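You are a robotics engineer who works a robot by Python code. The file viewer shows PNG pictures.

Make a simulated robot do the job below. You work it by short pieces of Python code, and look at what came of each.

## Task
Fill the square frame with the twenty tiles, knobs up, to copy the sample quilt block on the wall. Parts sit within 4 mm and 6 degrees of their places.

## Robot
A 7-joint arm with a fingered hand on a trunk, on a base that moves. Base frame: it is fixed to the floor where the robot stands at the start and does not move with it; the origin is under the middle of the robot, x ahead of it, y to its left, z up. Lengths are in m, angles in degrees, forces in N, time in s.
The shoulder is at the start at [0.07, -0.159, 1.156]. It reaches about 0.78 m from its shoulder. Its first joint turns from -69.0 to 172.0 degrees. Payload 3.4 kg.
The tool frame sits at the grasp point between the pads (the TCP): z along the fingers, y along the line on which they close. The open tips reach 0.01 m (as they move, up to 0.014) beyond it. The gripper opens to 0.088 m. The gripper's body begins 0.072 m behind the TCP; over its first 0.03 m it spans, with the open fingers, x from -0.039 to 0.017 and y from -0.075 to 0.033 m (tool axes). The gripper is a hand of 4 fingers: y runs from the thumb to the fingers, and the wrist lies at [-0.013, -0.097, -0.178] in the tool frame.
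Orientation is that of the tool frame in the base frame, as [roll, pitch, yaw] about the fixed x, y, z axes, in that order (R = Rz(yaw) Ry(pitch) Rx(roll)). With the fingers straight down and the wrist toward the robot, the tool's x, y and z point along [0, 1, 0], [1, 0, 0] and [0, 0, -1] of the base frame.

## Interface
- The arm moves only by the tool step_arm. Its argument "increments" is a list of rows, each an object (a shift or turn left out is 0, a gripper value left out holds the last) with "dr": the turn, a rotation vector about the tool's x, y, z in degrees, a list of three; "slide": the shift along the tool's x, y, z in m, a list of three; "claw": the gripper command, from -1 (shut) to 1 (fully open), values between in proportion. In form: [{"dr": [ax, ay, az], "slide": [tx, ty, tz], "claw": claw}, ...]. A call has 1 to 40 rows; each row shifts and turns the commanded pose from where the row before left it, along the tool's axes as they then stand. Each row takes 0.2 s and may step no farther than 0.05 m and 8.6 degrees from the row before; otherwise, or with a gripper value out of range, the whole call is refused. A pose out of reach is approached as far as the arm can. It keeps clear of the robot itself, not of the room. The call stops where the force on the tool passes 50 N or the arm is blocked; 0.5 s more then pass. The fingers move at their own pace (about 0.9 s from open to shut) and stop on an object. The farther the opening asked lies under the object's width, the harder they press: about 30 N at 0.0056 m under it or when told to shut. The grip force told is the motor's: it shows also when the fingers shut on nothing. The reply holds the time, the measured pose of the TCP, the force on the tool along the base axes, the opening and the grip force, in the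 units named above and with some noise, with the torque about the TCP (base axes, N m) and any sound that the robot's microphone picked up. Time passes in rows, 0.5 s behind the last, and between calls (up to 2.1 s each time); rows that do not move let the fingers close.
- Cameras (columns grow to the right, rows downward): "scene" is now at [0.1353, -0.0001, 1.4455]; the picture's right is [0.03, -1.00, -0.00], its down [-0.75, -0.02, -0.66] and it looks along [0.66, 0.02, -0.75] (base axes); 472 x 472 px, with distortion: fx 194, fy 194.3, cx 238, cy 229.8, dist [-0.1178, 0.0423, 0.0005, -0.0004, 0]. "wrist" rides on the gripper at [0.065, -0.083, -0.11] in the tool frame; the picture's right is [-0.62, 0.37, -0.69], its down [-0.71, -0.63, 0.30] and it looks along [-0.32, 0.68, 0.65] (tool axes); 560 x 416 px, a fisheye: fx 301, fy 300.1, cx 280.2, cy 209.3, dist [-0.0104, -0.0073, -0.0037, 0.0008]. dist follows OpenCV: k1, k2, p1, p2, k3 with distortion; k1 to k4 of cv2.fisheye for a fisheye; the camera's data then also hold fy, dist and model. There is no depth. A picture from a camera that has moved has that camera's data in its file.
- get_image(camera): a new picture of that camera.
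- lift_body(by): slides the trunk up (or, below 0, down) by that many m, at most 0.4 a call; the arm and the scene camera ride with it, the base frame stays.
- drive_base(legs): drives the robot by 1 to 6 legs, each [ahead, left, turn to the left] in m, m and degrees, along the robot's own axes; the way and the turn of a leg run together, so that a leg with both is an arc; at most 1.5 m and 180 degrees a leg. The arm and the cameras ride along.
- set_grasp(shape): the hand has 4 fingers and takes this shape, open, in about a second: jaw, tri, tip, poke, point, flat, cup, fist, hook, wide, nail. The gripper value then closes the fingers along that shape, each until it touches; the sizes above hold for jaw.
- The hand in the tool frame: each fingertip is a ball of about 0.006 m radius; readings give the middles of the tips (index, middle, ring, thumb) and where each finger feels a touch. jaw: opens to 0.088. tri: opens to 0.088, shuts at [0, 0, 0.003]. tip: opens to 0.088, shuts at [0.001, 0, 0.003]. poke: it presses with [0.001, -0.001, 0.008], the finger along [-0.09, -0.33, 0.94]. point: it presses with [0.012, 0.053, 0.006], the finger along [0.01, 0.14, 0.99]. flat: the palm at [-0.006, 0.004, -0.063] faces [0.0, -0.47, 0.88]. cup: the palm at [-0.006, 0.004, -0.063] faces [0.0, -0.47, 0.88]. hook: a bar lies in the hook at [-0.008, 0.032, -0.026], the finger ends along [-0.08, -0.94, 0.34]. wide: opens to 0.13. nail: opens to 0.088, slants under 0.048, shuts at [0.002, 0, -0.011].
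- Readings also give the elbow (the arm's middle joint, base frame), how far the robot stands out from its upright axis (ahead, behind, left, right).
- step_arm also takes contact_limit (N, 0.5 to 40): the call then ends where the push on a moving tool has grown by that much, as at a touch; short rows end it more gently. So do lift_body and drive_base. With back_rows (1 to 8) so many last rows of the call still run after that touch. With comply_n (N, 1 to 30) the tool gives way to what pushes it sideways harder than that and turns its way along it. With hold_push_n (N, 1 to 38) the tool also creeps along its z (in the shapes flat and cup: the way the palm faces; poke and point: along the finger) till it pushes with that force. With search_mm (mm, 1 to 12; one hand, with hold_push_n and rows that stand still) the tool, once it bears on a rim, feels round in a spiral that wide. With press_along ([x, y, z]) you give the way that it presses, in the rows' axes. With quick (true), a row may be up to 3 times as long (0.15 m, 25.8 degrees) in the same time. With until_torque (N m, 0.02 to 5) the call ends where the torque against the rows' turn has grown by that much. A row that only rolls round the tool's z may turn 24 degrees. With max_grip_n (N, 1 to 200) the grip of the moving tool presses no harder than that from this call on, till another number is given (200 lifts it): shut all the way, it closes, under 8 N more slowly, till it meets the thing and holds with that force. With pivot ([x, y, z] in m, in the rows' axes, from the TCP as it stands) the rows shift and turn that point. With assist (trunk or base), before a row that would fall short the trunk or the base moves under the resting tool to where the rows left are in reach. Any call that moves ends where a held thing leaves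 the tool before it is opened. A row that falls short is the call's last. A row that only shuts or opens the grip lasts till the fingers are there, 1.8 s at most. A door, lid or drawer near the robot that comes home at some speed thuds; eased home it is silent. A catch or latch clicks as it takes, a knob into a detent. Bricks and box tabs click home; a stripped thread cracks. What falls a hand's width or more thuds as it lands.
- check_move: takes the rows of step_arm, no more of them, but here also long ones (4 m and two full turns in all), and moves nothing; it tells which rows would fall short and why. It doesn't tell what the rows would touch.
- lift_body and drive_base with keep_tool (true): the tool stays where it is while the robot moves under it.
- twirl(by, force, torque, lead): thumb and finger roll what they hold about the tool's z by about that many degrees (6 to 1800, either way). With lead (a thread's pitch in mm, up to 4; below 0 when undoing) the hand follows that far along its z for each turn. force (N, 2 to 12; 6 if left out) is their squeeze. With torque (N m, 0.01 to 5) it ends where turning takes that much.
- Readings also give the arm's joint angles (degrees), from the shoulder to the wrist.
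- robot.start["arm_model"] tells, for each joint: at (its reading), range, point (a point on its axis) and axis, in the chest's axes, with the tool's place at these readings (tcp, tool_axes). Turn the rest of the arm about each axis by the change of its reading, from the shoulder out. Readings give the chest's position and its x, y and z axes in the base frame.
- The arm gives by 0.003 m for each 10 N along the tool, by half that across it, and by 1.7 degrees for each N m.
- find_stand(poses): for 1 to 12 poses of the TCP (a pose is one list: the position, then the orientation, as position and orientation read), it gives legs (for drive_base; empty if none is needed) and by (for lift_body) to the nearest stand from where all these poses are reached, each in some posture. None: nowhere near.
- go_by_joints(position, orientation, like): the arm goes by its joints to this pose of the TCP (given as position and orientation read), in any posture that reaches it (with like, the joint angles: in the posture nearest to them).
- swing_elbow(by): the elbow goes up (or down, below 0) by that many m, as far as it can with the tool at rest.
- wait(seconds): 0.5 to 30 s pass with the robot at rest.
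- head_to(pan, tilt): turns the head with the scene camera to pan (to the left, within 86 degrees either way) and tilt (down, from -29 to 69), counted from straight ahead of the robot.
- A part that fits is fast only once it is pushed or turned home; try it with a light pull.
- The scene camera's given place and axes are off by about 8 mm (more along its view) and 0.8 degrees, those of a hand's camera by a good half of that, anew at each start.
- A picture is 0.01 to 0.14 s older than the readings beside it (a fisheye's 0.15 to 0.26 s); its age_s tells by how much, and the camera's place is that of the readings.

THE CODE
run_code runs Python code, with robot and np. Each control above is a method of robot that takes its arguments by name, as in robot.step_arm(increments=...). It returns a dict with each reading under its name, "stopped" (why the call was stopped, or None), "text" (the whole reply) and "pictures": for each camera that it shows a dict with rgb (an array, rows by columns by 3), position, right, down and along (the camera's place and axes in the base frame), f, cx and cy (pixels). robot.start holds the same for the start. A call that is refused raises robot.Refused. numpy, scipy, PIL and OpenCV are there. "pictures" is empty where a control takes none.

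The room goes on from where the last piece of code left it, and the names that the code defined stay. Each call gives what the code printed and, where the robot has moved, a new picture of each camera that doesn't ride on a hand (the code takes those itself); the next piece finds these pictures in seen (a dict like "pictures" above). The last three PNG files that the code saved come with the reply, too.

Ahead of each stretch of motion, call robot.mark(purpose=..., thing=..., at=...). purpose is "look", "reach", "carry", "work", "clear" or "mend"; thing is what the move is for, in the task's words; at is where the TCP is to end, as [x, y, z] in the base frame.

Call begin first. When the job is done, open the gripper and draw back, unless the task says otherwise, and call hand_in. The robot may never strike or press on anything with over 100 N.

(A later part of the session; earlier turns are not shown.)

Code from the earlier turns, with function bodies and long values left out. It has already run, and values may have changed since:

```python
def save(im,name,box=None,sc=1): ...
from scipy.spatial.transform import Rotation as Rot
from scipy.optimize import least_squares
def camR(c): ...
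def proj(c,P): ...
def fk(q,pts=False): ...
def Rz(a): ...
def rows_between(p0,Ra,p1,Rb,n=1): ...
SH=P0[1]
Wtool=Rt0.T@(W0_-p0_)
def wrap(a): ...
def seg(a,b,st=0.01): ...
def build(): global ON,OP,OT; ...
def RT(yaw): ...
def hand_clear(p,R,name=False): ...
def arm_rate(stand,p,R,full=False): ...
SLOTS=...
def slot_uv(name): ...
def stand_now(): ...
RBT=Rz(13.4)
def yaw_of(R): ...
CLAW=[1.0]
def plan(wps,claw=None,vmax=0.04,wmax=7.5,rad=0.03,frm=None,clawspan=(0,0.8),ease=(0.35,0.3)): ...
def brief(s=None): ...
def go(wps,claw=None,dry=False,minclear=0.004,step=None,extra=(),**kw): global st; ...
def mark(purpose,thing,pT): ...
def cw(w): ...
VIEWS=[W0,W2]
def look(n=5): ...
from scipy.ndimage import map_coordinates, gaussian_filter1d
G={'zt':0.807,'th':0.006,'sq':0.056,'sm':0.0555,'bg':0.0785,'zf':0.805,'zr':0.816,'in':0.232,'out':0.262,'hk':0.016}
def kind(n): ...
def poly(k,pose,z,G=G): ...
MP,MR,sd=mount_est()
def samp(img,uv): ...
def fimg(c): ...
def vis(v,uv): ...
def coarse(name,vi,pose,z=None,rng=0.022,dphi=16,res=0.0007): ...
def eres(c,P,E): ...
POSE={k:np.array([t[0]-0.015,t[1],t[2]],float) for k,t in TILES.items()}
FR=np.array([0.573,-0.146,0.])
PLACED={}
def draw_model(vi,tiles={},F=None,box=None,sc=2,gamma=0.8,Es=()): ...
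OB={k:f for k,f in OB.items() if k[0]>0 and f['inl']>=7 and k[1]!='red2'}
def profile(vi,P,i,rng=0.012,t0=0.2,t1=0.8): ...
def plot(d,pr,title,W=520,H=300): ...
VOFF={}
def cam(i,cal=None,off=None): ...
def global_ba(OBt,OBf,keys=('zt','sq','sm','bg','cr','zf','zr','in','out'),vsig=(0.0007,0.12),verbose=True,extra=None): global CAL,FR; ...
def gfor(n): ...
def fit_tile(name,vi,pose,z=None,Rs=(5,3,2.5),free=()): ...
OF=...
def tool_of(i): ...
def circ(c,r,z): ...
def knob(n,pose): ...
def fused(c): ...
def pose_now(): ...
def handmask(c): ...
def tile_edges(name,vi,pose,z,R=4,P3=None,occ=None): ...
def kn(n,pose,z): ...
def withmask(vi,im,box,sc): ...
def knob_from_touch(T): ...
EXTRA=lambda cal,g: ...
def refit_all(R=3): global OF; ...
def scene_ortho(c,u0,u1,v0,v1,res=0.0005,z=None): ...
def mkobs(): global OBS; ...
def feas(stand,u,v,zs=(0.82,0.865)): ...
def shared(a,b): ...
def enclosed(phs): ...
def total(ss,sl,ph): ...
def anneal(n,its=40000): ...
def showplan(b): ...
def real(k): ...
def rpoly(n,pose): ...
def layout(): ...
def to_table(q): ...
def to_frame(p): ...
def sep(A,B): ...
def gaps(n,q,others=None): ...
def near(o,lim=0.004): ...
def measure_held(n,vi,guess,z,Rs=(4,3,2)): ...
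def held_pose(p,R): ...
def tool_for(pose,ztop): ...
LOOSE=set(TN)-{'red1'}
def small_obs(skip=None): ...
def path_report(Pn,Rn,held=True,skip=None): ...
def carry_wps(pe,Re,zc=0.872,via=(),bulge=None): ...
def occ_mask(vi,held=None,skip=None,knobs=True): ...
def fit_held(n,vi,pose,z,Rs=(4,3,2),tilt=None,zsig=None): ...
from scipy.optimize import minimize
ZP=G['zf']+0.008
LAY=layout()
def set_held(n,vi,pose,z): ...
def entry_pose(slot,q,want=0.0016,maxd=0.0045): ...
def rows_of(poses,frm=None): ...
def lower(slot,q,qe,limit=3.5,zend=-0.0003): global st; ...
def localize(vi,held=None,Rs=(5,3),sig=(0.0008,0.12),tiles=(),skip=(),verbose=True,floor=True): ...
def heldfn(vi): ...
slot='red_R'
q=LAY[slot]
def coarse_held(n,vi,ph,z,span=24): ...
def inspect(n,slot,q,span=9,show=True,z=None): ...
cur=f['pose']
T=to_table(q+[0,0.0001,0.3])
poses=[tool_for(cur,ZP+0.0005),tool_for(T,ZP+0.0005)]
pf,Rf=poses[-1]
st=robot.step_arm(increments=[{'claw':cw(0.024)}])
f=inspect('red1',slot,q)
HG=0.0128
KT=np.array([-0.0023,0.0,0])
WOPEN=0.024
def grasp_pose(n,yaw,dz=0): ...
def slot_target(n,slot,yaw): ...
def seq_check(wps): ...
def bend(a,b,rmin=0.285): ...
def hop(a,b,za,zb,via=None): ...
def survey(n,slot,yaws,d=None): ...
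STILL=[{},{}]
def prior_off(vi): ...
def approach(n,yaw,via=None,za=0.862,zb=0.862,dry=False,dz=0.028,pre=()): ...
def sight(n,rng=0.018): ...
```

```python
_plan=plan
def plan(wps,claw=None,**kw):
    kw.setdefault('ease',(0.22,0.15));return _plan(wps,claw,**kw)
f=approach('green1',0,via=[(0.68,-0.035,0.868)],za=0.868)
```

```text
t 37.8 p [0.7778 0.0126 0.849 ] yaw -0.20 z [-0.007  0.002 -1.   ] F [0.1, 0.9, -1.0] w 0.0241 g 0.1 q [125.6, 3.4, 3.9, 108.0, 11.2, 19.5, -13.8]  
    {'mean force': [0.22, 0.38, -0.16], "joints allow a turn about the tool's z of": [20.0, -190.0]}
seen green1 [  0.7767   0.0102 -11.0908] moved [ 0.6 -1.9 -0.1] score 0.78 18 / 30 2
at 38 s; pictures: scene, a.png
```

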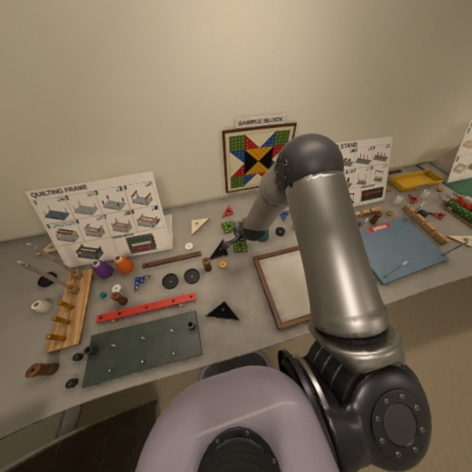

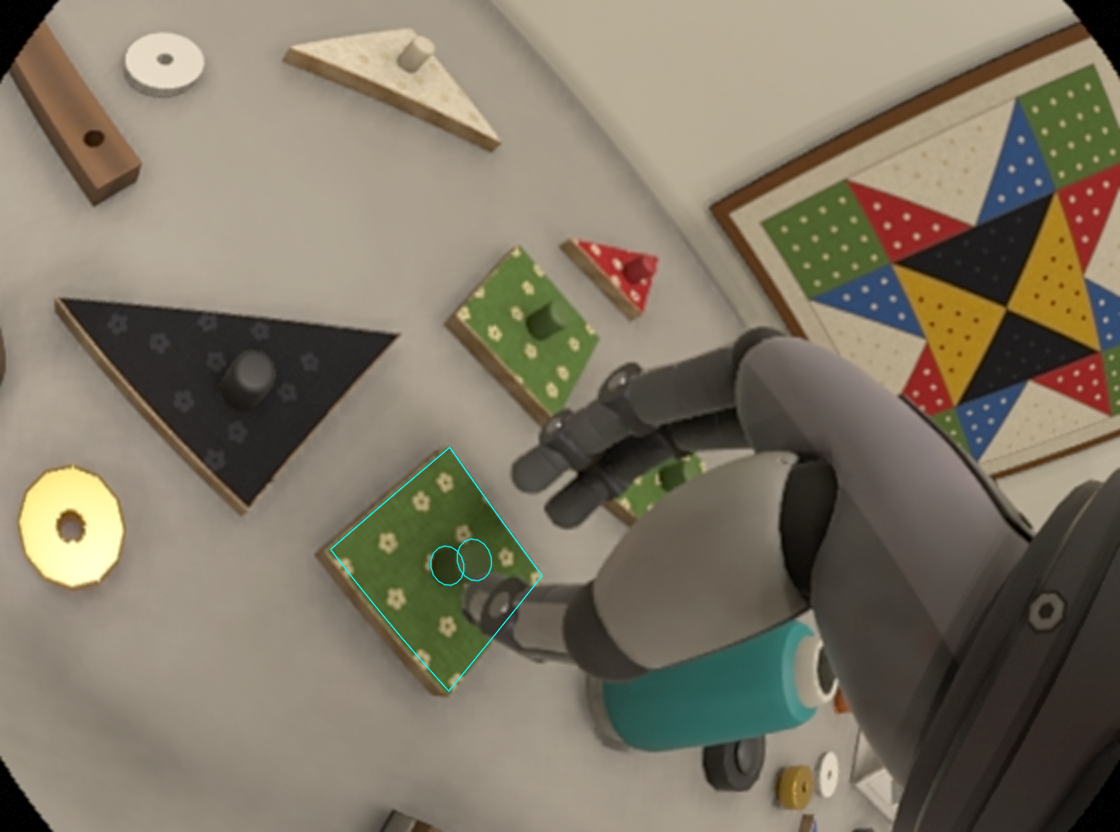

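```python
vi=len(VIEWS)-1
f=fit_tile('green1',vi,POSE['green1'],Rs=(4,3,2.5),free=('s',));print(f['pose'],f['size'],f['inl'],f['n'],f['sides'])
G['sq']=f['size']
for n in('green1','black2','green2','cream1','red2'):
    p,sc=coarse(n,vi,POSE[n],rng=0.008);f=fit_tile(n,vi,p,Rs=(4,3,2.5),free=('s',));print(n,f['pose'],'%.4f'%f['size'],f['inl'],f['n'],f['sides']);OB[vi,n]=f
for k in [k for k in OB if k[1]=='green1' and k[0]<4]: OB.pop(k)
out=global_ba(OB,OF,verbose=2,extra=EXTRA);POSE.update(out)
rows=[]
P=poly('sq',POSE['green1'],G['zt'])
for i in range(4):
    d,pr,k,s_=profile(vi,P,i,0.008,0.1,0.9);rows.append(plot(d,np.nan_to_num(pr)*1.2,'slope %.2f px/mm %.2f'%(k,s_)))
save(np.vstack([np.hstack(rows[:2]),np.hstack(rows[2:])]),'b.png')
save(draw_model(vi,{'a':P},None,(145,210,285,360),7,0.7),'a.png')
```

```text
[  0.7762   0.0098 -11.0859] 0.05454722449959408 27 28 4
green1 [  0.7762   0.0098 -11.0851] 0.0545 27 28 4
black2 [   0.7729    0.092  -133.397 ] 0.0768 47 47 3
green2 [0.8793 0.0322 2.3876] 0.0540 20 25 4
cream1 [ 0.9274  0.1571 39.3356] 0.0790 25 27 3
red2 [   0.9645    0.0136 -126.0341] 0.0523 13 14 3
rms 0.1831376427027605 1016 CAL [ 1.5322 -1.1035  2.311 ] [ 0.1614 -0.1302 -0.0126] sd [0.2954 0.332  0.4168] [0.1005 0.0698 0.082 ]
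FR [ 0.5746 -0.1468 -0.3525] {'zt': (0.8084, 0.0004), 'sq': (0.0542, 0.0002), 'sm': (0.053, 0.0002), 'bg': (0.0766, 0.0002), 'cr': (0.0024, 0.0003), 'zf': (0.8131, 0.0005), 'zr': (0.8211, 0.0004), 'in': (0.229, 0.0005), 'out': (0.2607, 0.0006)}
  view 1 [ 0.1 -0.1  0. ] [ 0.05  0.04 -0.07]
  view 2 [-0.   0.1 -0.6] [0.02 0.   0.08]
  view 3 [ 0.4 -1.1  0.4] [-0.13 -0.12 -0.12]
  view 4 [ 0.3 -1.2  0.3] [-0.05  0.02 -0.2 ]
  view 5 [0.4 0.3 0.9] [-0.03 -0.1   0.31]
  view 6 [-0.  -0.1 -0.3] [-0.02  0.03 -0.04]
  view 7 [ 0.1  0.6 -1.1] [-0.01  0.04 -0.01]
  view 8 [-0.3  0.6 -0.7] [-0.    0.06 -0.01]
  view 9 [-0.   0.7  1.4] [-0.03 -0.    0.06]
  view 10 [-0.8 -0.6  0.6] [-0.09 -0.05  0.01]
  view 11 [ 0.3 -0.   0.2] [-0.01  0.01 -0.1 ]
  view 12 [0.7 0.2 0.3] [ 0.    0.01 -0.08]
  view 13 [-0.3 -0.2 -0.2] [0.   0.01 0.03]
  view 14 [-0.3  0.1 -0.2] [ 0.03 -0.    0.05]
  view 15 [-0.3  1.  -0.6] [ 0.03 -0.04  0.04]
at 38 s; pictures: b.png, a.png
```

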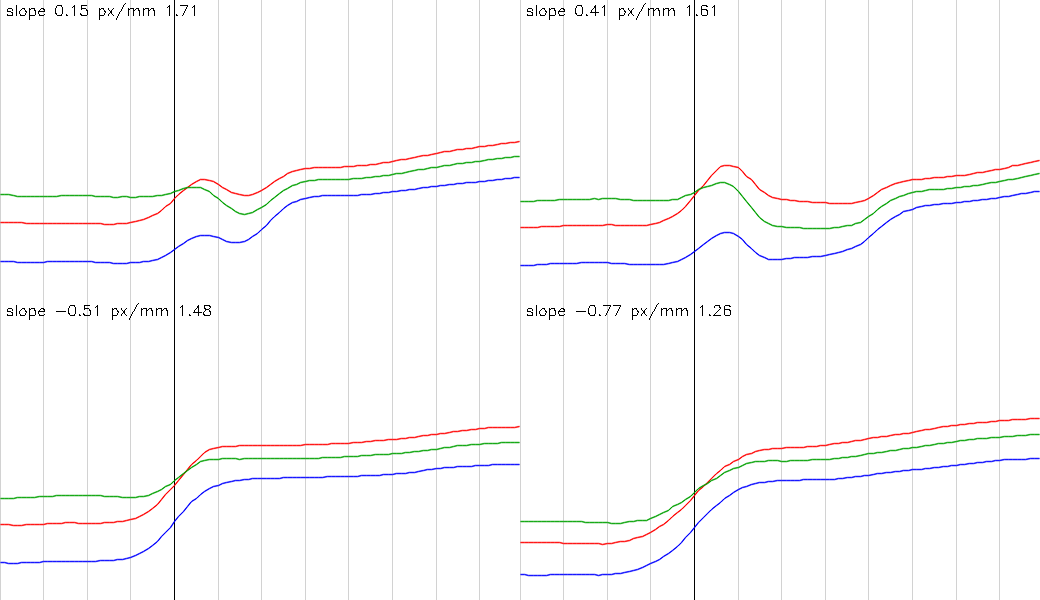

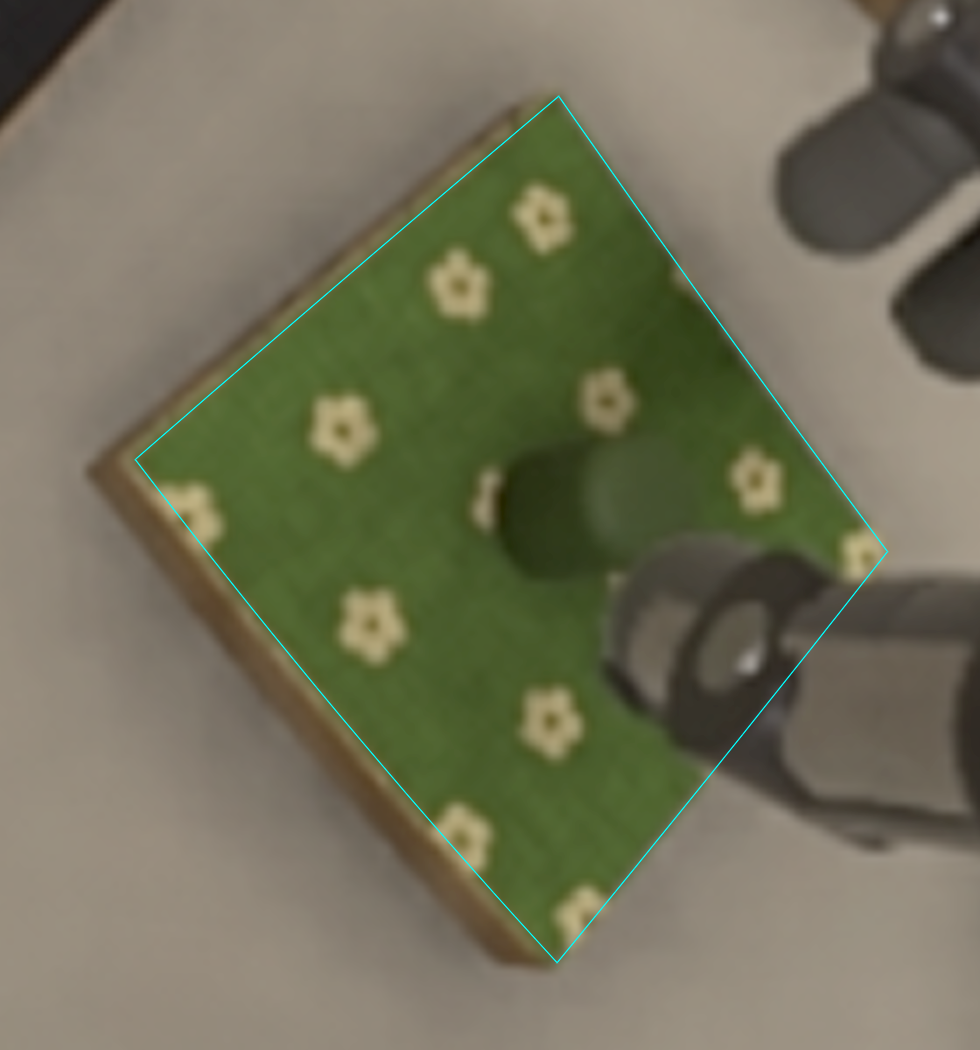

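```python
def real(k=0):
    g=dict(G);sc=G['in']/0.229;g['sq']=0.056*sc;g['sm']=0.0553*sc;g['bg']=0.0789*sc;return g
def layout():
    g=real(0);H=G['in']/2;s=g['sq'];l=g['sm'];h=g['bg']/np.sqrt(2);gw,gc,gs=0.0006,0.0006,0.0008
    cg=H-gw-s/2;ap=H-gc-h;x0=H-gw-s-gs;y0=min(ap+x0-gs*np.sqrt(2)-l,H-0.0006-l);L={}
    ab=y0-0.0012-h;ya=(np.sqrt(2)*(y0-h)-ab)/(1+np.sqrt(2))
    for n in SLOTS:
        c,ph,_=slot_uv(n);sg=np.sign(np.round(c,3));col=SLOTS[n][0]
        if col=='green': q=sg*cg
        elif col=='cream': q=sg*(ap+2*h/3)
        elif col=='black': q=sg*(ab+2*h/3)
        elif col=='yellow': q=sg*(ya+2*h/3)
        else: q=sg*np.where(np.abs(c)>1,y0+l/3,x0-l/3)
        L[n]=np.r_[q,ph]
    return L
LAY=layout();ZP=G['zf']+G['dth']
for n in('green_TL','red_R','cream_R','black_R','yellow_T'): print(n,LAY[n],'dev from 56 grid %.1f, 57 grid %.1f'%tuple(1000*np.linalg.norm(LAY[n][:2]-a*slot_uv(n)[0]) for a in(0.056,0.057)),near(gaps(n,LAY[n],LAY),0.0021))
PLACED['red_R']=to_frame(POSE['red_R@0']);print(PLACED,near(gaps('red_R',PLACED['red_R'])))
def grasp(n,yaw=None,grip=10):
    global st
    yaw=yaw_of(pose_now()[1]) if yaw is None else yaw;g=grasp_pose(n,yaw)
    rows,Pn,Rn=plan([g],vmax=0.012,ease=(0.5,0.25));assert robot.check_move(increments=rows).get('would fall short') is None
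    assert hand_clear(*g)>0.003,hand_clear(*g,True)
    st=robot.step_arm(increments=rows+[{},{'claw':-1}],max_grip_n=grip);CLAW[0]=-1;brief()
    a=look();vi=len(VIEWS)-1;VOFF[vi]=prior_off(vi);pt,Rt=tool_of(vi)
    p=coarse_held(n,vi,POSE[n],G['zt'],9);f=fit_held(n,vi,p,G['zt']);set_held(n,vi,f['pose'],G['zt'])
    T=[t for t in st.get('touch',[]) if t is not None]
    print('arrive err',((pt-g[0])*1000).round(1),'tile moved',((f['pose']-POSE[n])*[1000,1000,1]).round(1),f['inl'],'/',f['n'],'knob in tool',(Rt.T@(np.r_[knob(n,f['pose']),G['zt']]-pt)*1000).round(1),'touch',len(T),len(T)==3 and knob_from_touch(T))
    save(draw_model(vi,{'a':f['P']},None,(150,140,360,390),4,0.6),'b.png');POSE[n]=f['pose'];LOOSE.discard(n)
    return len(T)>=2 and st['gripper_force']>4
grasp('green1')
```

```text
green_TL [0.0859 0.0859 0.    ] dev from 56 grid 2.7, 57 grid 0.6 {'wT': 0.6, 'wL': 0.6, 'red_T': 0.8, 'blue_L': 0.8}
red_R [ 0.0387 -0.077  45.    ] dev from 56 grid 2.7, 57 grid 1.2 {'wR': 0.6, 'green_TR': 0.8, 'blue_T': 1.5, 'cream_R': 0.93, 'black_R': 1.2}
cream_R [ 0.     -0.0953 90.    ] dev from 56 grid 2.0, 57 grid 0.3 {'wR': 0.6, 'red_R': 0.93, 'blue_R': 0.93, 'black_R': 0.71}
black_R [ 0.     -0.0388 90.    ] dev from 56 grid 1.5, 57 grid 0.8 {'red_R': 1.2, 'blue_R': 1.2, 'cream_R': 0.71, 'yellow_T': 1.83, 'yellow_B': 1.83}
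yellow_T [  0.0382   0.     180.    ] dev from 56 grid 0.8, 57 grid 0.2 {'red_T': 1.83, 'blue_T': 1.83, 'cream_T': 1.34, 'yellow_B': 1.38, 'black_L': 1.83, 'black_R': 1.83}
{'red_R': array([ 0.038 , -0.0776, 45.7171])} {'wR': 0.31}
t 40.8 p [0.7734 0.0139 0.8211] yaw -0.20 z [-0.002  0.    -1.   ] F [0.4, 0.5, 0.3] w 0.0039 g 7.0 q [120.6, 3.4, 4.3, 106.2, 10.6, 22.9, -13.6]  
    {'mean force': [-0.17, 0.02, 0.06], 'touch': [[0.0027, 0.0028, 0.003], [-0.0061, 0.0074, 0.0034], None, [-0.0015, -0.0042, 0.0027]], "joints allow a turn about the tool's z of": [30.0, -190.0]}
arrive err [-2.   0.2 -0.4] tile moved [-0.5 -1.  -3.6] 18 / 24 knob in tool [-3.5  1.6 12.4] touch 3 (array([-0.0033,  0.0018]), np.float64(0.0030333333333333336), np.float64(0.0002707076156755108))
at 41 s; pictures: scene, b.png
```

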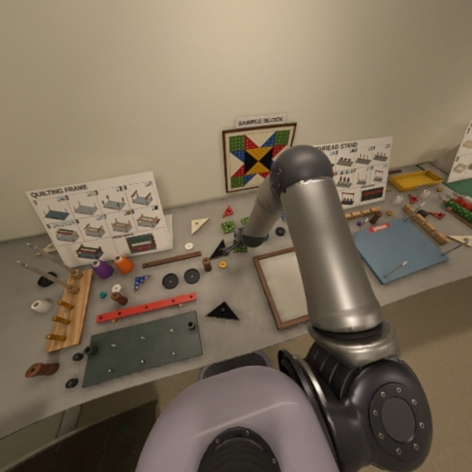

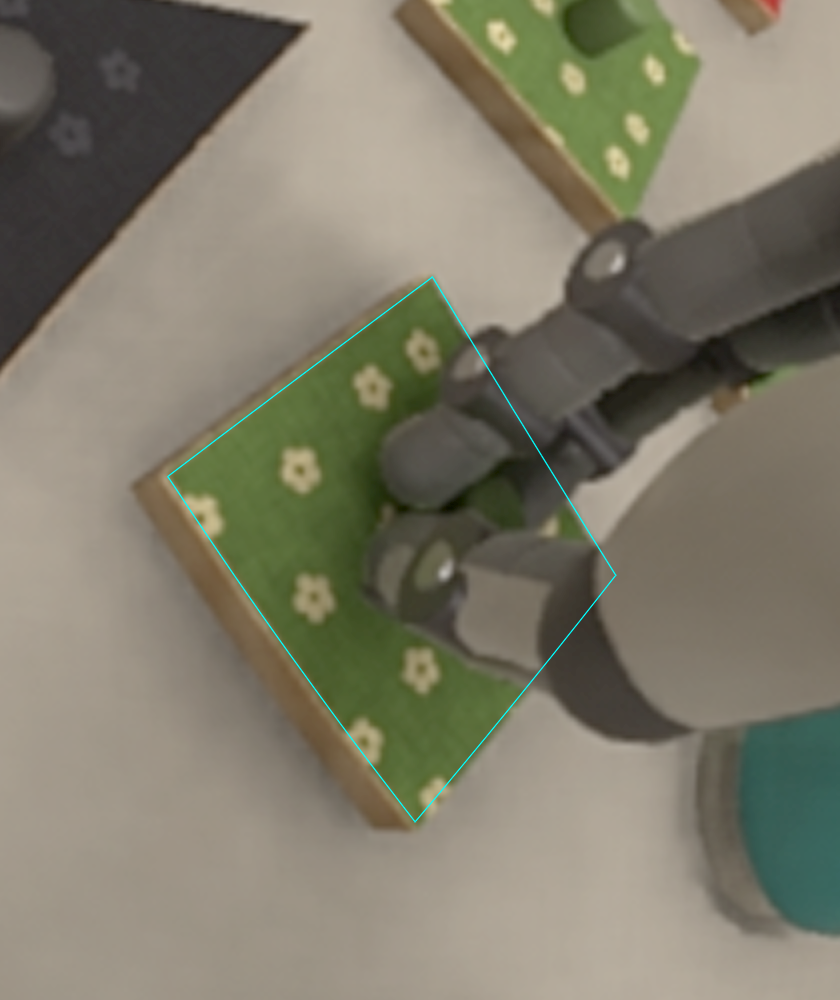

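```python
PROJ={'red':np.array([1,-2,1.]),'gre':np.array([-1,1.5,-.5])*2,'blu':np.array([.5,-1.8,1.5])*1.3,'yel':np.array([1,.2,-1.6])}
def edge_meas(v,c,A,B,nrm,R,cin=None,seglen=0.012,m0=0.004,m1=0.004,minc=18,mode='first',occ=None,w=None):
    img=fimg(v);L=np.linalg.norm(B-A);ns=max(1,int(round((L-m0-m1)/seglen)));ds=np.arange(-R,R+.01,0.25);out=[]
    tt=np.linspace(m0/L,1-m1/L,ns*15+1);tt=((tt[1:]+tt[:-1])/2).reshape(ns,15);P=A+tt[...,None]*(B-A)
    uv=proj(c,P);tg=proj(c,P+(B-A)*1e-3)-uv;tg/=np.linalg.norm(tg,axis=-1)[...,None];nn=np.stack([tg[...,1],-tg[...,0]],-1)
    nn*=np.sign(((proj(c,P+nrm*1e-4)-uv)*nn).sum(-1))[...,None]
    S=uv[:,:,None]+nn[:,:,None]*ds[:,None];ok=vis(v,S).all(-1)&((P-c['position'])@c['along']>0.02)
    if occ is not None: ok&=~occ(P)
    col=samp(img,S)
    if w is not None:   # drop samples on printed flowers
        inn=col[:,:,:max(2,int((R-1.2)*4))].mean(2);ch=(inn@w)/(inn.sum(-1)+5);ok&=ch>0.7*(cin@w)/(cin.sum()+5)
    for s in range(ns):
        if ok[s].sum()<8: continue
        pr=gaussian_filter1d(np.median(col[s][ok[s]],0),1.5,axis=0,mode='nearest')
        if w is not None: g=-np.gradient(pr@w)*4
        elif mode=='first': g=np.gradient(np.linalg.norm(pr-cin,axis=1))*4
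        else: g=np.linalg.norm(np.gradient(pr,axis=0),axis=1)*4
        pk=[i for i in range(1,len(g)-1) if g[i]>=g[i-1] and g[i]>g[i+1] and g[i]>max(minc*0.4,(0.45 if mode=='first' else 0.999)*g[1:-1].max())]
        if not pk: continue
        i=pk[0];d=ds[i]+0.25*0.5*(g[i-1]-g[i+1])/(g[i-1]-2*g[i]+g[i+1]);t=tt[s][ok[s]].mean();j=np.argmin(np.abs(tt[s]-t))
        out.append((tt[s,j],uv[s,j]+nn[s,j]*d,nn[s,j],g[i]))
    return out
def tile_edges(name,vi,pose,z,R=4,P3=None,occ=None):
    v=VIEWS[vi];c=cam(vi);P=poly(kind(name),pose,z) if P3 is None else P3;ctr=P.mean(0);n=len(P);out=[]
    I=np.array([ctr+(P[i]+t*(P[(i+1)%n]-P[i])-ctr)*f for i in range(n) for t in np.linspace(0,1,20) for f in(0.65,0.75,0.85)]);uv=proj(c,I);ok=vis(v,uv)
    if occ is not None: ok&=~occ(I)
    if ok.sum()<20: return []
    cin=np.median(samp(fimg(v),uv[ok]),0);d=np.linalg.norm(ctr-c['position']);sl=np.clip(d*0.03,0.005,0.012)
    for i in range(n):
        A,B=P[i],P[(i+1)%n];e=(B-A)/np.linalg.norm(B-A);nr=np.array([e[1],-e[0],0])
        mm=[(0.003 if n==4 or j==0 else 0.005)*max(1,d/0.22) for j in(i,(i+1)%n)]
        out+=[(i,)+o for o in edge_meas(v,c,A,B,nr,R,cin,seglen=sl,m0=mm[0],m1=mm[1],minc=12,occ=occ,w=PROJ.get(name[:3]))]
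    return out
g1=POSE['green1'].copy();POSE['green1']=out['green1']
refit_all(2.5);out=global_ba(OB,OF,extra=EXTRA);POSE.update(out)
for (i,n),f in OB.items(): print(i,n,f['inl'],'/',f['n'],'%.2f'%f['mad'],end=' | ')
vi=16;f=fit_held('green1',vi,g1,G['zt']);set_held('green1',vi,f['pose'],G['zt']);POSE['green1']=f['pose'];print('\n',f['pose'],f['r'].round(1))
ZP=G['zf']+G['dth'];LAY=layout();PLACED['red_R']=to_frame(POSE['red_R@0']);print(PLACED)
def target_for(n,slot,d=None):
    """layout pose nudged to keep clear of the tiles as they lie"""
    q=LAY[slot].copy()
    if kind(n)=='sq':
        d=slot_target(n,slot,0) if d is None else d;q[2]=90*round((POSE[n][2]+d)/90)
    def f(x):
        g=gaps(slot,q+[x[0]/1000,x[1]/1000,x[2]]);w=np.array([v for k,v in g.items() if k[0]=='w'])*1000;t=np.array([v for k,v in g.items() if k[0]!='w'])*1000
        return 30*np.sum(np.maximum(0.5-w,0)**2)+0.7*np.sum(np.maximum(0.4-t,0)**2)+x[:2]@x[:2]+x[2]**2
    x=minimize(f,[0,0,0],method='Nelder-Mead',options={'initial_simplex':[[0,0,0],[.5,0,0],[0,.5,0],[0,0,.5]],'xatol':.02,'fatol':.005}).x
    return q+[x[0]/1000,x[1]/1000,x[2]]
HOV=0.013
def carry(n,slot,via=None,za=0.872,zb=0.874,d=None,dry=False,pre=()):
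    global CUR
    q=target_for(n,slot,d);qe=entry_pose(slot,q);e=tool_for(to_table(qe),ZP+HOV);CUR={'n':n,'slot':slot,'q':q,'qe':qe,'d':d}
    w=list(pre)+hop(pre[-1] if pre else pose_now(),e,za,zb,via)[1 if pre else 0:];rows,Pn,Rn=plan(w,wmax=8.3);rep=path_report(Pn,Rn,True)
    print('target',q,near(gaps(slot,q)),'entry',((qe-q)*1000).round(1),near(gaps(slot,qe)))
    if dry or min(rep[0][3:-3]+[99])<8: print(rep);go(w,dry=True,wmax=8.3);assert dry,'too near';return
    mark('carry',n[:-1]+' tile',tool_for(to_table(q),ZP)[0]);go(w,wmax=8.3,extra=STILL)
    return hover_look(e)
def refit_placed(vi,held,names=None,sig=(0.0007,1.0)):
    oc=occ_mask(vi,held);c=cam(vi);out={}
    for s in (list(PLACED) if names is None else names):
        p0=to_table(PLACED[s]);p=p0.copy();g=gfor(s)
        if np.linalg.norm(np.r_[p[:2],ZP]-c['position'])>0.26: continue
        for R in(3.5,2.5):
            E=tile_edges(s,vi,None,None,R,poly(kind(s),p,ZP,g),oc)
            if len(E)<5: break
            def f(x):
                r=eres(c,poly(kind(s),x,ZP,g),E);return np.r_[np.sign(r)*0.4*np.sqrt(np.log1p((r/0.4)**2)),(x-p0)/[sig[0],sig[0],sig[1]]*0.5]
            s_=least_squares(f,p,x_scale=[.001,.001,1]);p=s_.x
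        else:
            r=eres(c,poly(kind(s),p,ZP,g),E);inl=int((np.abs(r)<0.7).sum())
            if inl>=0.6*len(E):
                PLACED[s]=to_frame(p);out[s]=(((p-p0)*[1000,1000,1]).round(1).tolist(),inl,len(E))
            else: out[s]=('?',inl,len(E))
    return out
def overview(vi,extra={},name='a.png',sc=3,box=(0,60,400,416)):
    save(draw_model(vi,{**{s:poly(kind(s),to_table(q),ZP,gfor(s)) for s,q in PLACED.items()},**extra},FR,box,sc,0.7),name)
def hover_look(e,sig=(0.0008,0.12),Rs=(5,3),tiles=()):
    n,slot=CUR['n'],CUR['slot'];look();vi=len(VIEWS)-1;VOFF[vi]=prior_off(vi)
    OF[vi],_=localize(vi,heldfn(vi),sig=sig,Rs=Rs,tiles=tiles);pt,Rt=tool_of(vi);ph,zh=held_pose(pt,Rt)
    print('refit',refit_placed(vi,(n,ph,zh)))
    p=coarse_held(n,vi,ph,zh,12);f=fit_held(n,vi,p,zh);ft=fit_held(n,vi,p,zh,tilt=2,zsig=0.001);set_held(n,vi,f['pose'],zh)
    print('arrive err',((pt-e[0])*1000).round(1),'fused',((fused(VIEWS[vi])[0]-e[0])*1000).round(1),'height %.1f'%((zh-ZP)*1000),'shift in hand',((f['pose']-ph)*[1000,1000,1]).round(1),f['inl'],'/',f['n'],'tilt',ft['tilt'].round(1),'dz %.1f'%(ft['dz']*1000))
    CUR['q']=target_for(n,slot,CUR['d']);CUR['qe']=entry_pose(slot,CUR['q']);print('target',CUR['q'],near(gaps(slot,CUR['q'])),'entry',((CUR['qe']-CUR['q'])*1000).round(1),near(gaps(slot,CUR['qe'])))
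    overview(vi,{'*':f['P']});return f
carry('green1','green_TR',via=[(0.685,-0.04,0.874)],dry=True)
```

```text
rms 0.1793692812074336 991 CAL [ 1.5268 -1.1842  2.2231] [ 0.1371 -0.1185  0.0037] sd [0.3004 0.3343 0.4178] [0.1015 0.0714 0.0823]
FR [ 0.5747 -0.1467 -0.3807] {'zt': (0.8083, 0.0004), 'sq': (0.0544, 0.0002), 'sm': (0.0537, 0.0002), 'bg': (0.0767, 0.0002), 'cr': (0.0022, 0.0003), 'zf': (0.8133, 0.0005), 'zr': (0.8213, 0.0004), 'in': (0.2289, 0.0005), 'out': (0.2605, 0.0006)}
1 cream2 21 / 21 0.06 | 1 blue2 9 / 9 0.20 | 1 blue3 6 / 8 0.18 | 2 black2 17 / 17 0.22 | 2 cream2 14 / 14 0.07 | 2 red1 11 / 11 0.13 | 3 black2 23 / 24 0.25 | 3 cream1 17 / 18 0.07 | 3 red1 19 / 19 0.21 | 4 black1 45 / 45 0.07 | 4 red1 15 / 15 0.09 | 5 red1 12 / 14 0.19 | 5 black1 48 / 48 0.07 | 6 black1 48 / 48 0.06 | 7 black1 48 / 48 0.06 | 8 black1 48 / 48 0.07 | 9 blue2 13 / 20 0.16 | 9 cream2 29 / 30 0.05 | 14 red_R@0 9 / 9 0.10 | 15 green1 24 / 26 0.18 | 15 black2 47 / 47 0.05 | 15 green2 21 / 21 0.19 | 15 cream1 26 / 28 0.04 | 15 red2 12 / 12 0.13 | 
 [  0.7756   0.0105 -14.8579] [ 0.  -0.2 -0.   0.3 -0.2 -0.1 -0.1 -0.3  0.1  0.   0.4  0.   0.2  0.1 -0.1 -0.5 -0.1 -1.2 -1.1 -1.   0.3]
{'red_R': array([ 0.0379, -0.0765, 45.9125])}
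target [ 0.0859 -0.0859  0.    ] {'wT': 0.6, 'wR': 0.6, 'red_R': 1.0} entry [-0.2  1.   0. ] {'wT': 0.8, 'wR': 1.58, 'red_R': 0.8}
([24, 23, 31, 33, 31, 32, 32, 32, 32, 28, 22, 15, 10], np.float64(5.6))
rows 12 clear (np.float64(0.03), np.str_('teal'), 10) short None
at 41 s; pictures: scene
```

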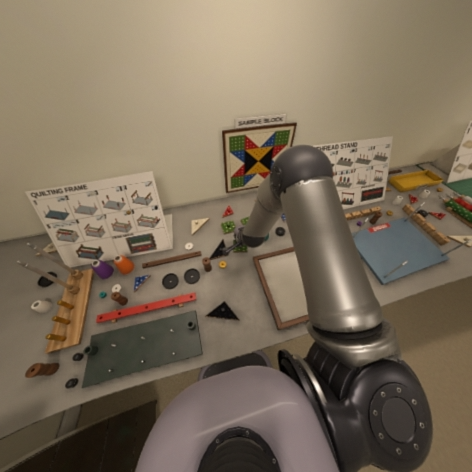

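```python
f=carry('green1','green_TR',via=[(0.69,-0.045,0.874)])
```

```text
target [ 0.0859 -0.0859  0.    ] {'wT': 0.6, 'wR': 0.6, 'red_R': 1.0} entry [-0.2  1.   0. ] {'wT': 0.8, 'wR': 1.58, 'red_R': 0.8}
t 43.8 p [ 0.6566 -0.2301  0.8488] yaw 14.20 z [ 0.001 -0.003 -1.   ] F [0.0, 0.3, 0.3] w 0.0057 g 7.1 q [165.4, 66.7, -30.7, 109.4, -45.7, -4.3, -35.5]  
    {'mean force': [-0.27, 0.78, -0.18], 'touch': [[0.0028, 0.003, 0.0014], [-0.0074, 0.0067, 0.0026], None, [-0.0014, -0.0038, 0.0018]], "joints allow a turn about the tool's z of": [90.0, 0.0]}
view 17 off [-0.9 -0.   0.4] [ 0.12 -0.02  0.03] nF {'floor': 17, 'itop': 0, 'otop': 19} nT 28 mad 0.10
refit {'red_R': ([-0.0, 0.0, -0.3], 23, 28)}
arrive err [-0.7  0.8  1.6] fused [-0.3 -0.3  1.5] height 14.6 shift in hand [ 1.3 -0.7 -6.6] 17 / 21 tilt [0.1 1.6] dz 3.2
target [ 0.0859 -0.0859  0.    ] {'wT': 0.6, 'wR': 0.6, 'red_R': 1.22} entry [-0.3  1.   0. ] {'wT': 0.91, 'wR': 1.58, 'red_R': 0.91}
at 44 s; pictures: scene, a.png
```

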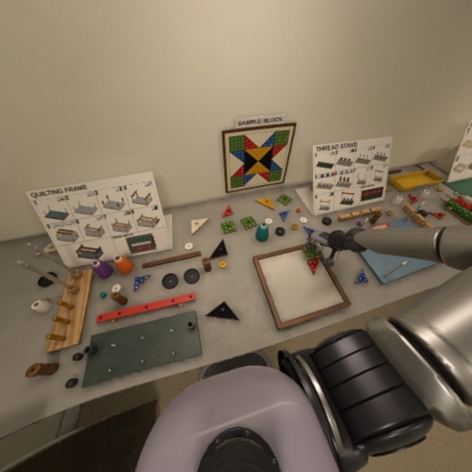

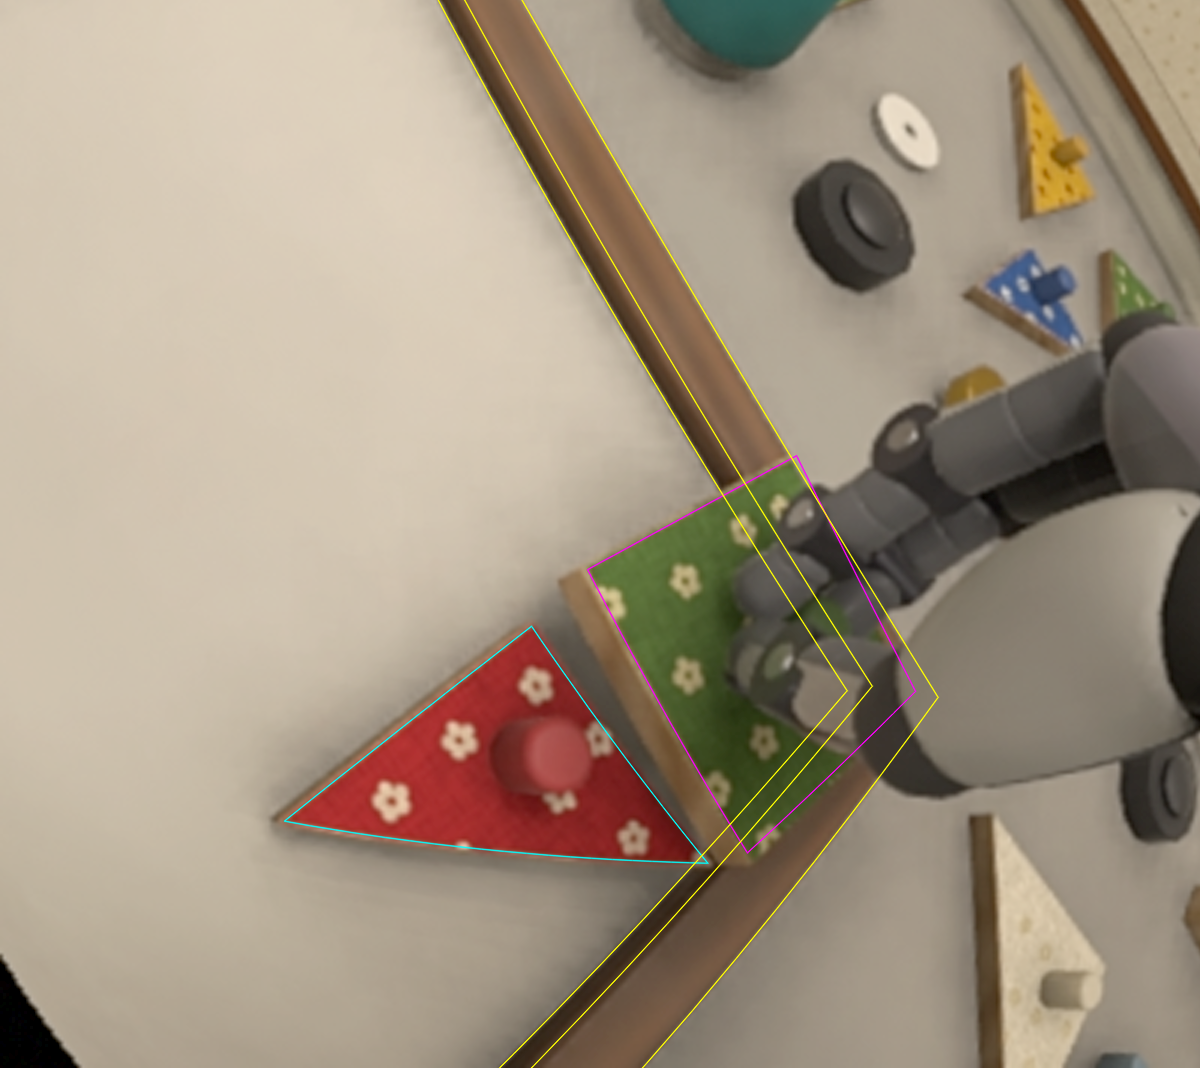

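```python
def arm_clear(q=None,stand=None):
    q=st['joint angles'] if q is None else q;s=stand_now() if stand is None else stand
    P=fk(q,True)[2]@Rz(s[2]).T+[s[0],s[1],s[3]];F=seg(P[3],P[5]);U=seg(P[1],P[3]);d,i=OT.query(F);d2,i2=OT.query(U)
    return 'elbow',P[3].round(3),'fore %.3f %s'%(d.min()-0.048,ON[i[d.argmin()]]),'upper %.3f'%(d2.min()-0.055)
print(arm_clear(),st['fingertips'],VIEWS[16]['tips'])
st=robot.wait(seconds=0.6);brief();print(st['fingertips'])
f=hover_look(tool_of(17));print(f['r'].round(1),[e[0] for e in f['E']])
save(np.hstack([draw_model(i,{},None,(170,170,330,360),4,0.6) for i in(16,17,18)]),'b.png')
```

```text
('elbow', array([ 0.369, -0.269,  1.245]), 'fore 0.175 rodsR', 'upper 0.324') [[0.0076, 0.0037, 0.0022], [-0.0087, 0.0094, 0.0031], [-0.0207, -0.0031, -0.0542], [0.0015, -0.0079, 0.0018]] [[0.0067, 0.0039, 0.0029], [-0.0077, 0.0094, 0.0038], [-0.0204, -0.0062, -0.0508], [0.0015, -0.0079, 0.0018]]
t 44.4 p [ 0.6567 -0.2302  0.8489] yaw 14.20 z [ 0.001 -0.003 -1.   ] F [0.2, 0.6, 0.2] w 0.0044 g 6.9 q [165.4, 66.6, -30.7, 109.4, -45.7, -4.3, -35.5]  
    {'mean force': [0.05, 0.09, -0.38], 'touch': [[0.0017, 0.0022, 0.002], [-0.006, 0.0076, 0.0032], None, [-0.0023, -0.0036, 0.002]]}
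[[0.0062, 0.0017, 0.0014], [-0.0061, 0.0098, 0.0026], [-0.0207, -0.0031, -0.0542], [-0.0002, -0.008, 0.0018]]
view 18 off [-1.   0.1  0. ] [ 0.05 -0.    0.01] nF {'floor': 17, 'itop': 0, 'otop': 20} nT 28 mad 0.08
refit {'red_R': ([0.1, -0.0, 0.0], 25, 28)}
arrive err [-0.1  0.  -0.2] fused [ 0.5 -1.   0. ] height 14.4 shift in hand [-1.  -0.1  7.5] 17 / 21 tilt [1.2 2.6] dz 2.8
target [ 0.0859 -0.0859  0.    ] {'wT': 0.6, 'wR': 0.6, 'red_R': 1.06} entry [-0.2  1.   0. ] {'wT': 0.83, 'wR': 1.57, 'red_R': 0.83}
[-0.  -0.2  0.2  0.  -0.2 -0.1 -0.3 -0.   0.   0.1  0.4  0.1  0.3 -0.2  0.3 -0.3 -0.7 -1.2 -1.2 -1.3  0.3] [0, 0, 0, 0, 0, 0, 0, 0, 0, 0, 1, 1, 1, 1, 1, 1, 1, 2, 2, 2, 3]
at 44 s; pictures: scene, a.png, b.png
```

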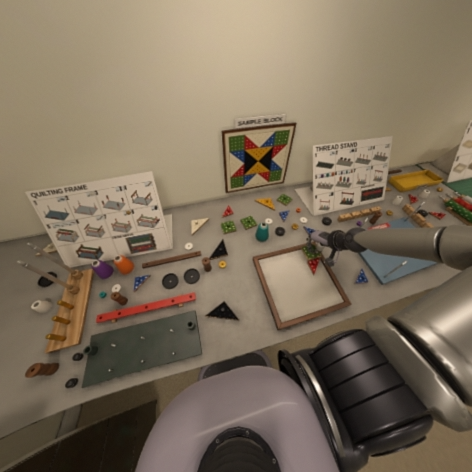

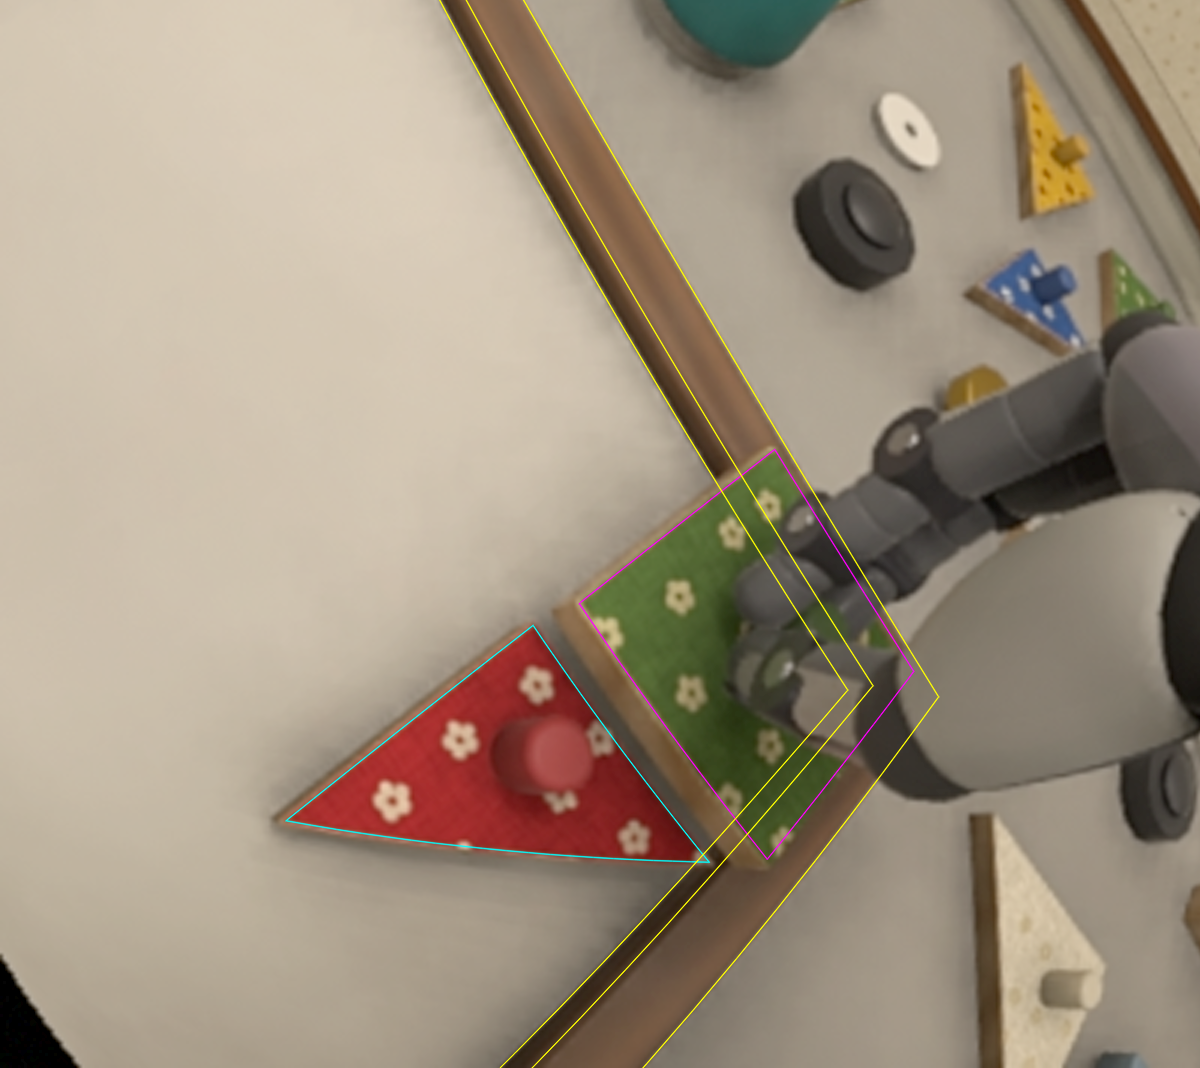

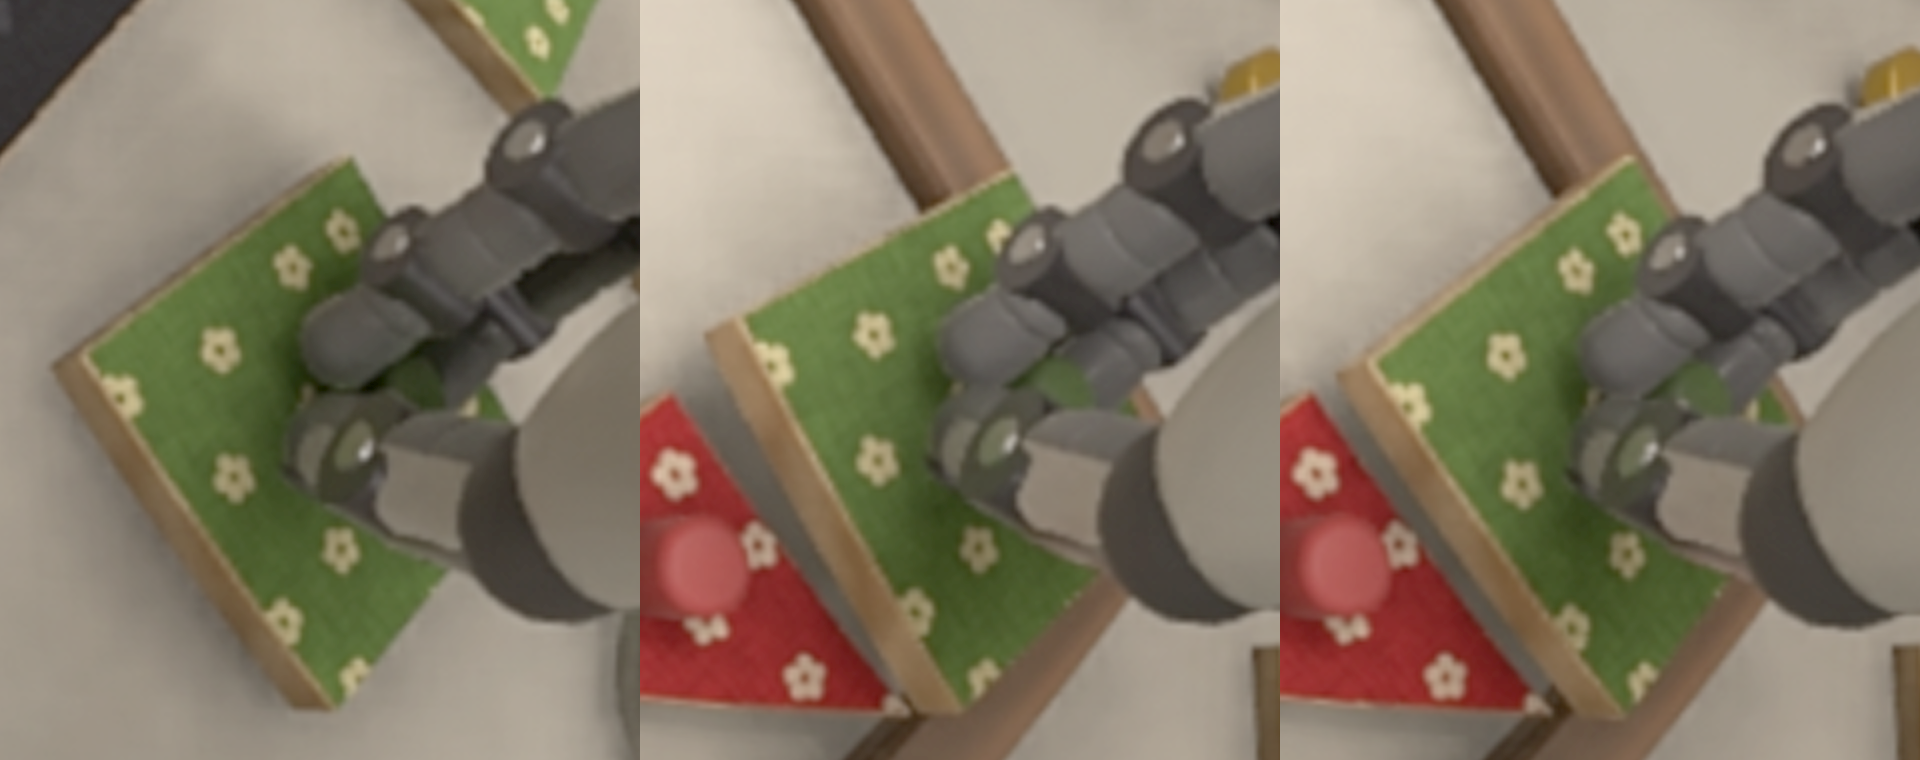

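```python
def watch(n,tag=''):
    look(3);vi=len(VIEWS)-1;VOFF[vi]=prior_off(vi);ph,zh=held_pose(*tool_of(vi));p=coarse_held(n,vi,ph,zh,12);f=fit_held(n,vi,p,zh)
    print(tag,'t',st['t'],'shift',((f['pose']-ph)*[1000,1000,1]).round(1),f['inl'],'/',f['n'],'g',st['gripper_force'],'w',st['width'],(np.array(st['fingertips'])[[0,1,3]]*1000).round(1).tolist())
mark('mend','green tile',pose_now()[0])
st=robot.step_arm(increments=[{'claw':-1},{}],max_grip_n=20);watch('green1')
for i in range(3):
    st=robot.wait(seconds=0.5);watch('green1')
print(st['text'])
save(np.hstack([draw_model(i,{},None,(170,170,330,360),3,0.6) for i in range(len(VIEWS)-4,len(VIEWS))]),'b.png')
```

```text
t 45.4 shift [ -0.2   0.2 -14.1] 12 / 15 g 8.7 w 0.0043 [[6.0, -0.1, 1.4], [-7.9, 10.0, 3.3], [0.6, -6.5, 2.2]]
 t 45.9 shift [ 0.8  0.2 -4.5] 17 / 20 g 8.6 w 0.0035 [[6.0, -0.1, 1.4], [-6.0, 9.6, 3.7], [0.6, -6.5, 2.2]]
 t 46.4 shift [ 1.   0.4 -4.8] 17 / 20 g 9.1 w 0.0041 [[6.0, -0.1, 1.4], [-8.1, 10.1, 3.7], [0.6, -6.5, 2.2]]
 t 46.9 shift [ 0.4  0.1 -4.4] 17 / 20 g 8.9 w 0.0036 [[6.0, -0.1, 1.4], [-8.4, 8.9, 3.8], [0.3, -8.7, 1.5]]
t: 46.9
position: [0.6922, -0.0717, 0.849]
orientation: [-180.0, 0.2, 117.6]
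force: [0.7, -0.5, -0.4]
mean force: [0.02, 0.06, -0.03]
moment: [-0.01, 0.02, -0.02]
width: 0.0036
gripper_force: 8.9
shape: tri
fingertips: [[0.006, -0.0001, 0.0014], [-0.0084, 0.0089, 0.0038], [-0.0207, -0.0031, -0.0542], [0.0003, -0.0087, 0.0015]]
touch: [-, [-0.0071, 0.0069, 0.0035], -, [-0.0009, -0.0035, 0.0023]]
joint angles: [165.4, 66.6, -30.7, 109.4, -45.7, -4.3, -35.5]
elbow: [0.4218, -0.175, 1.2461]
trunk travel left (down, up): [-0.779, 0.061]
robot x, y, heading: [0.2091, 0.2066, 13.5]
stands out: [0.452, 0.252, 0.263, 0.494]
chest position: [0.2098, 0.2044, 1.156]
chest axes: [[0.9731, 0.2304, -0.0001], [-0.2304, 0.9731, 0.0019], [0.0005, -0.0018, 1.0]]
head pan, tilt: [-15.1, 51.9]
at 47 s; pictures: scene, b.png
```

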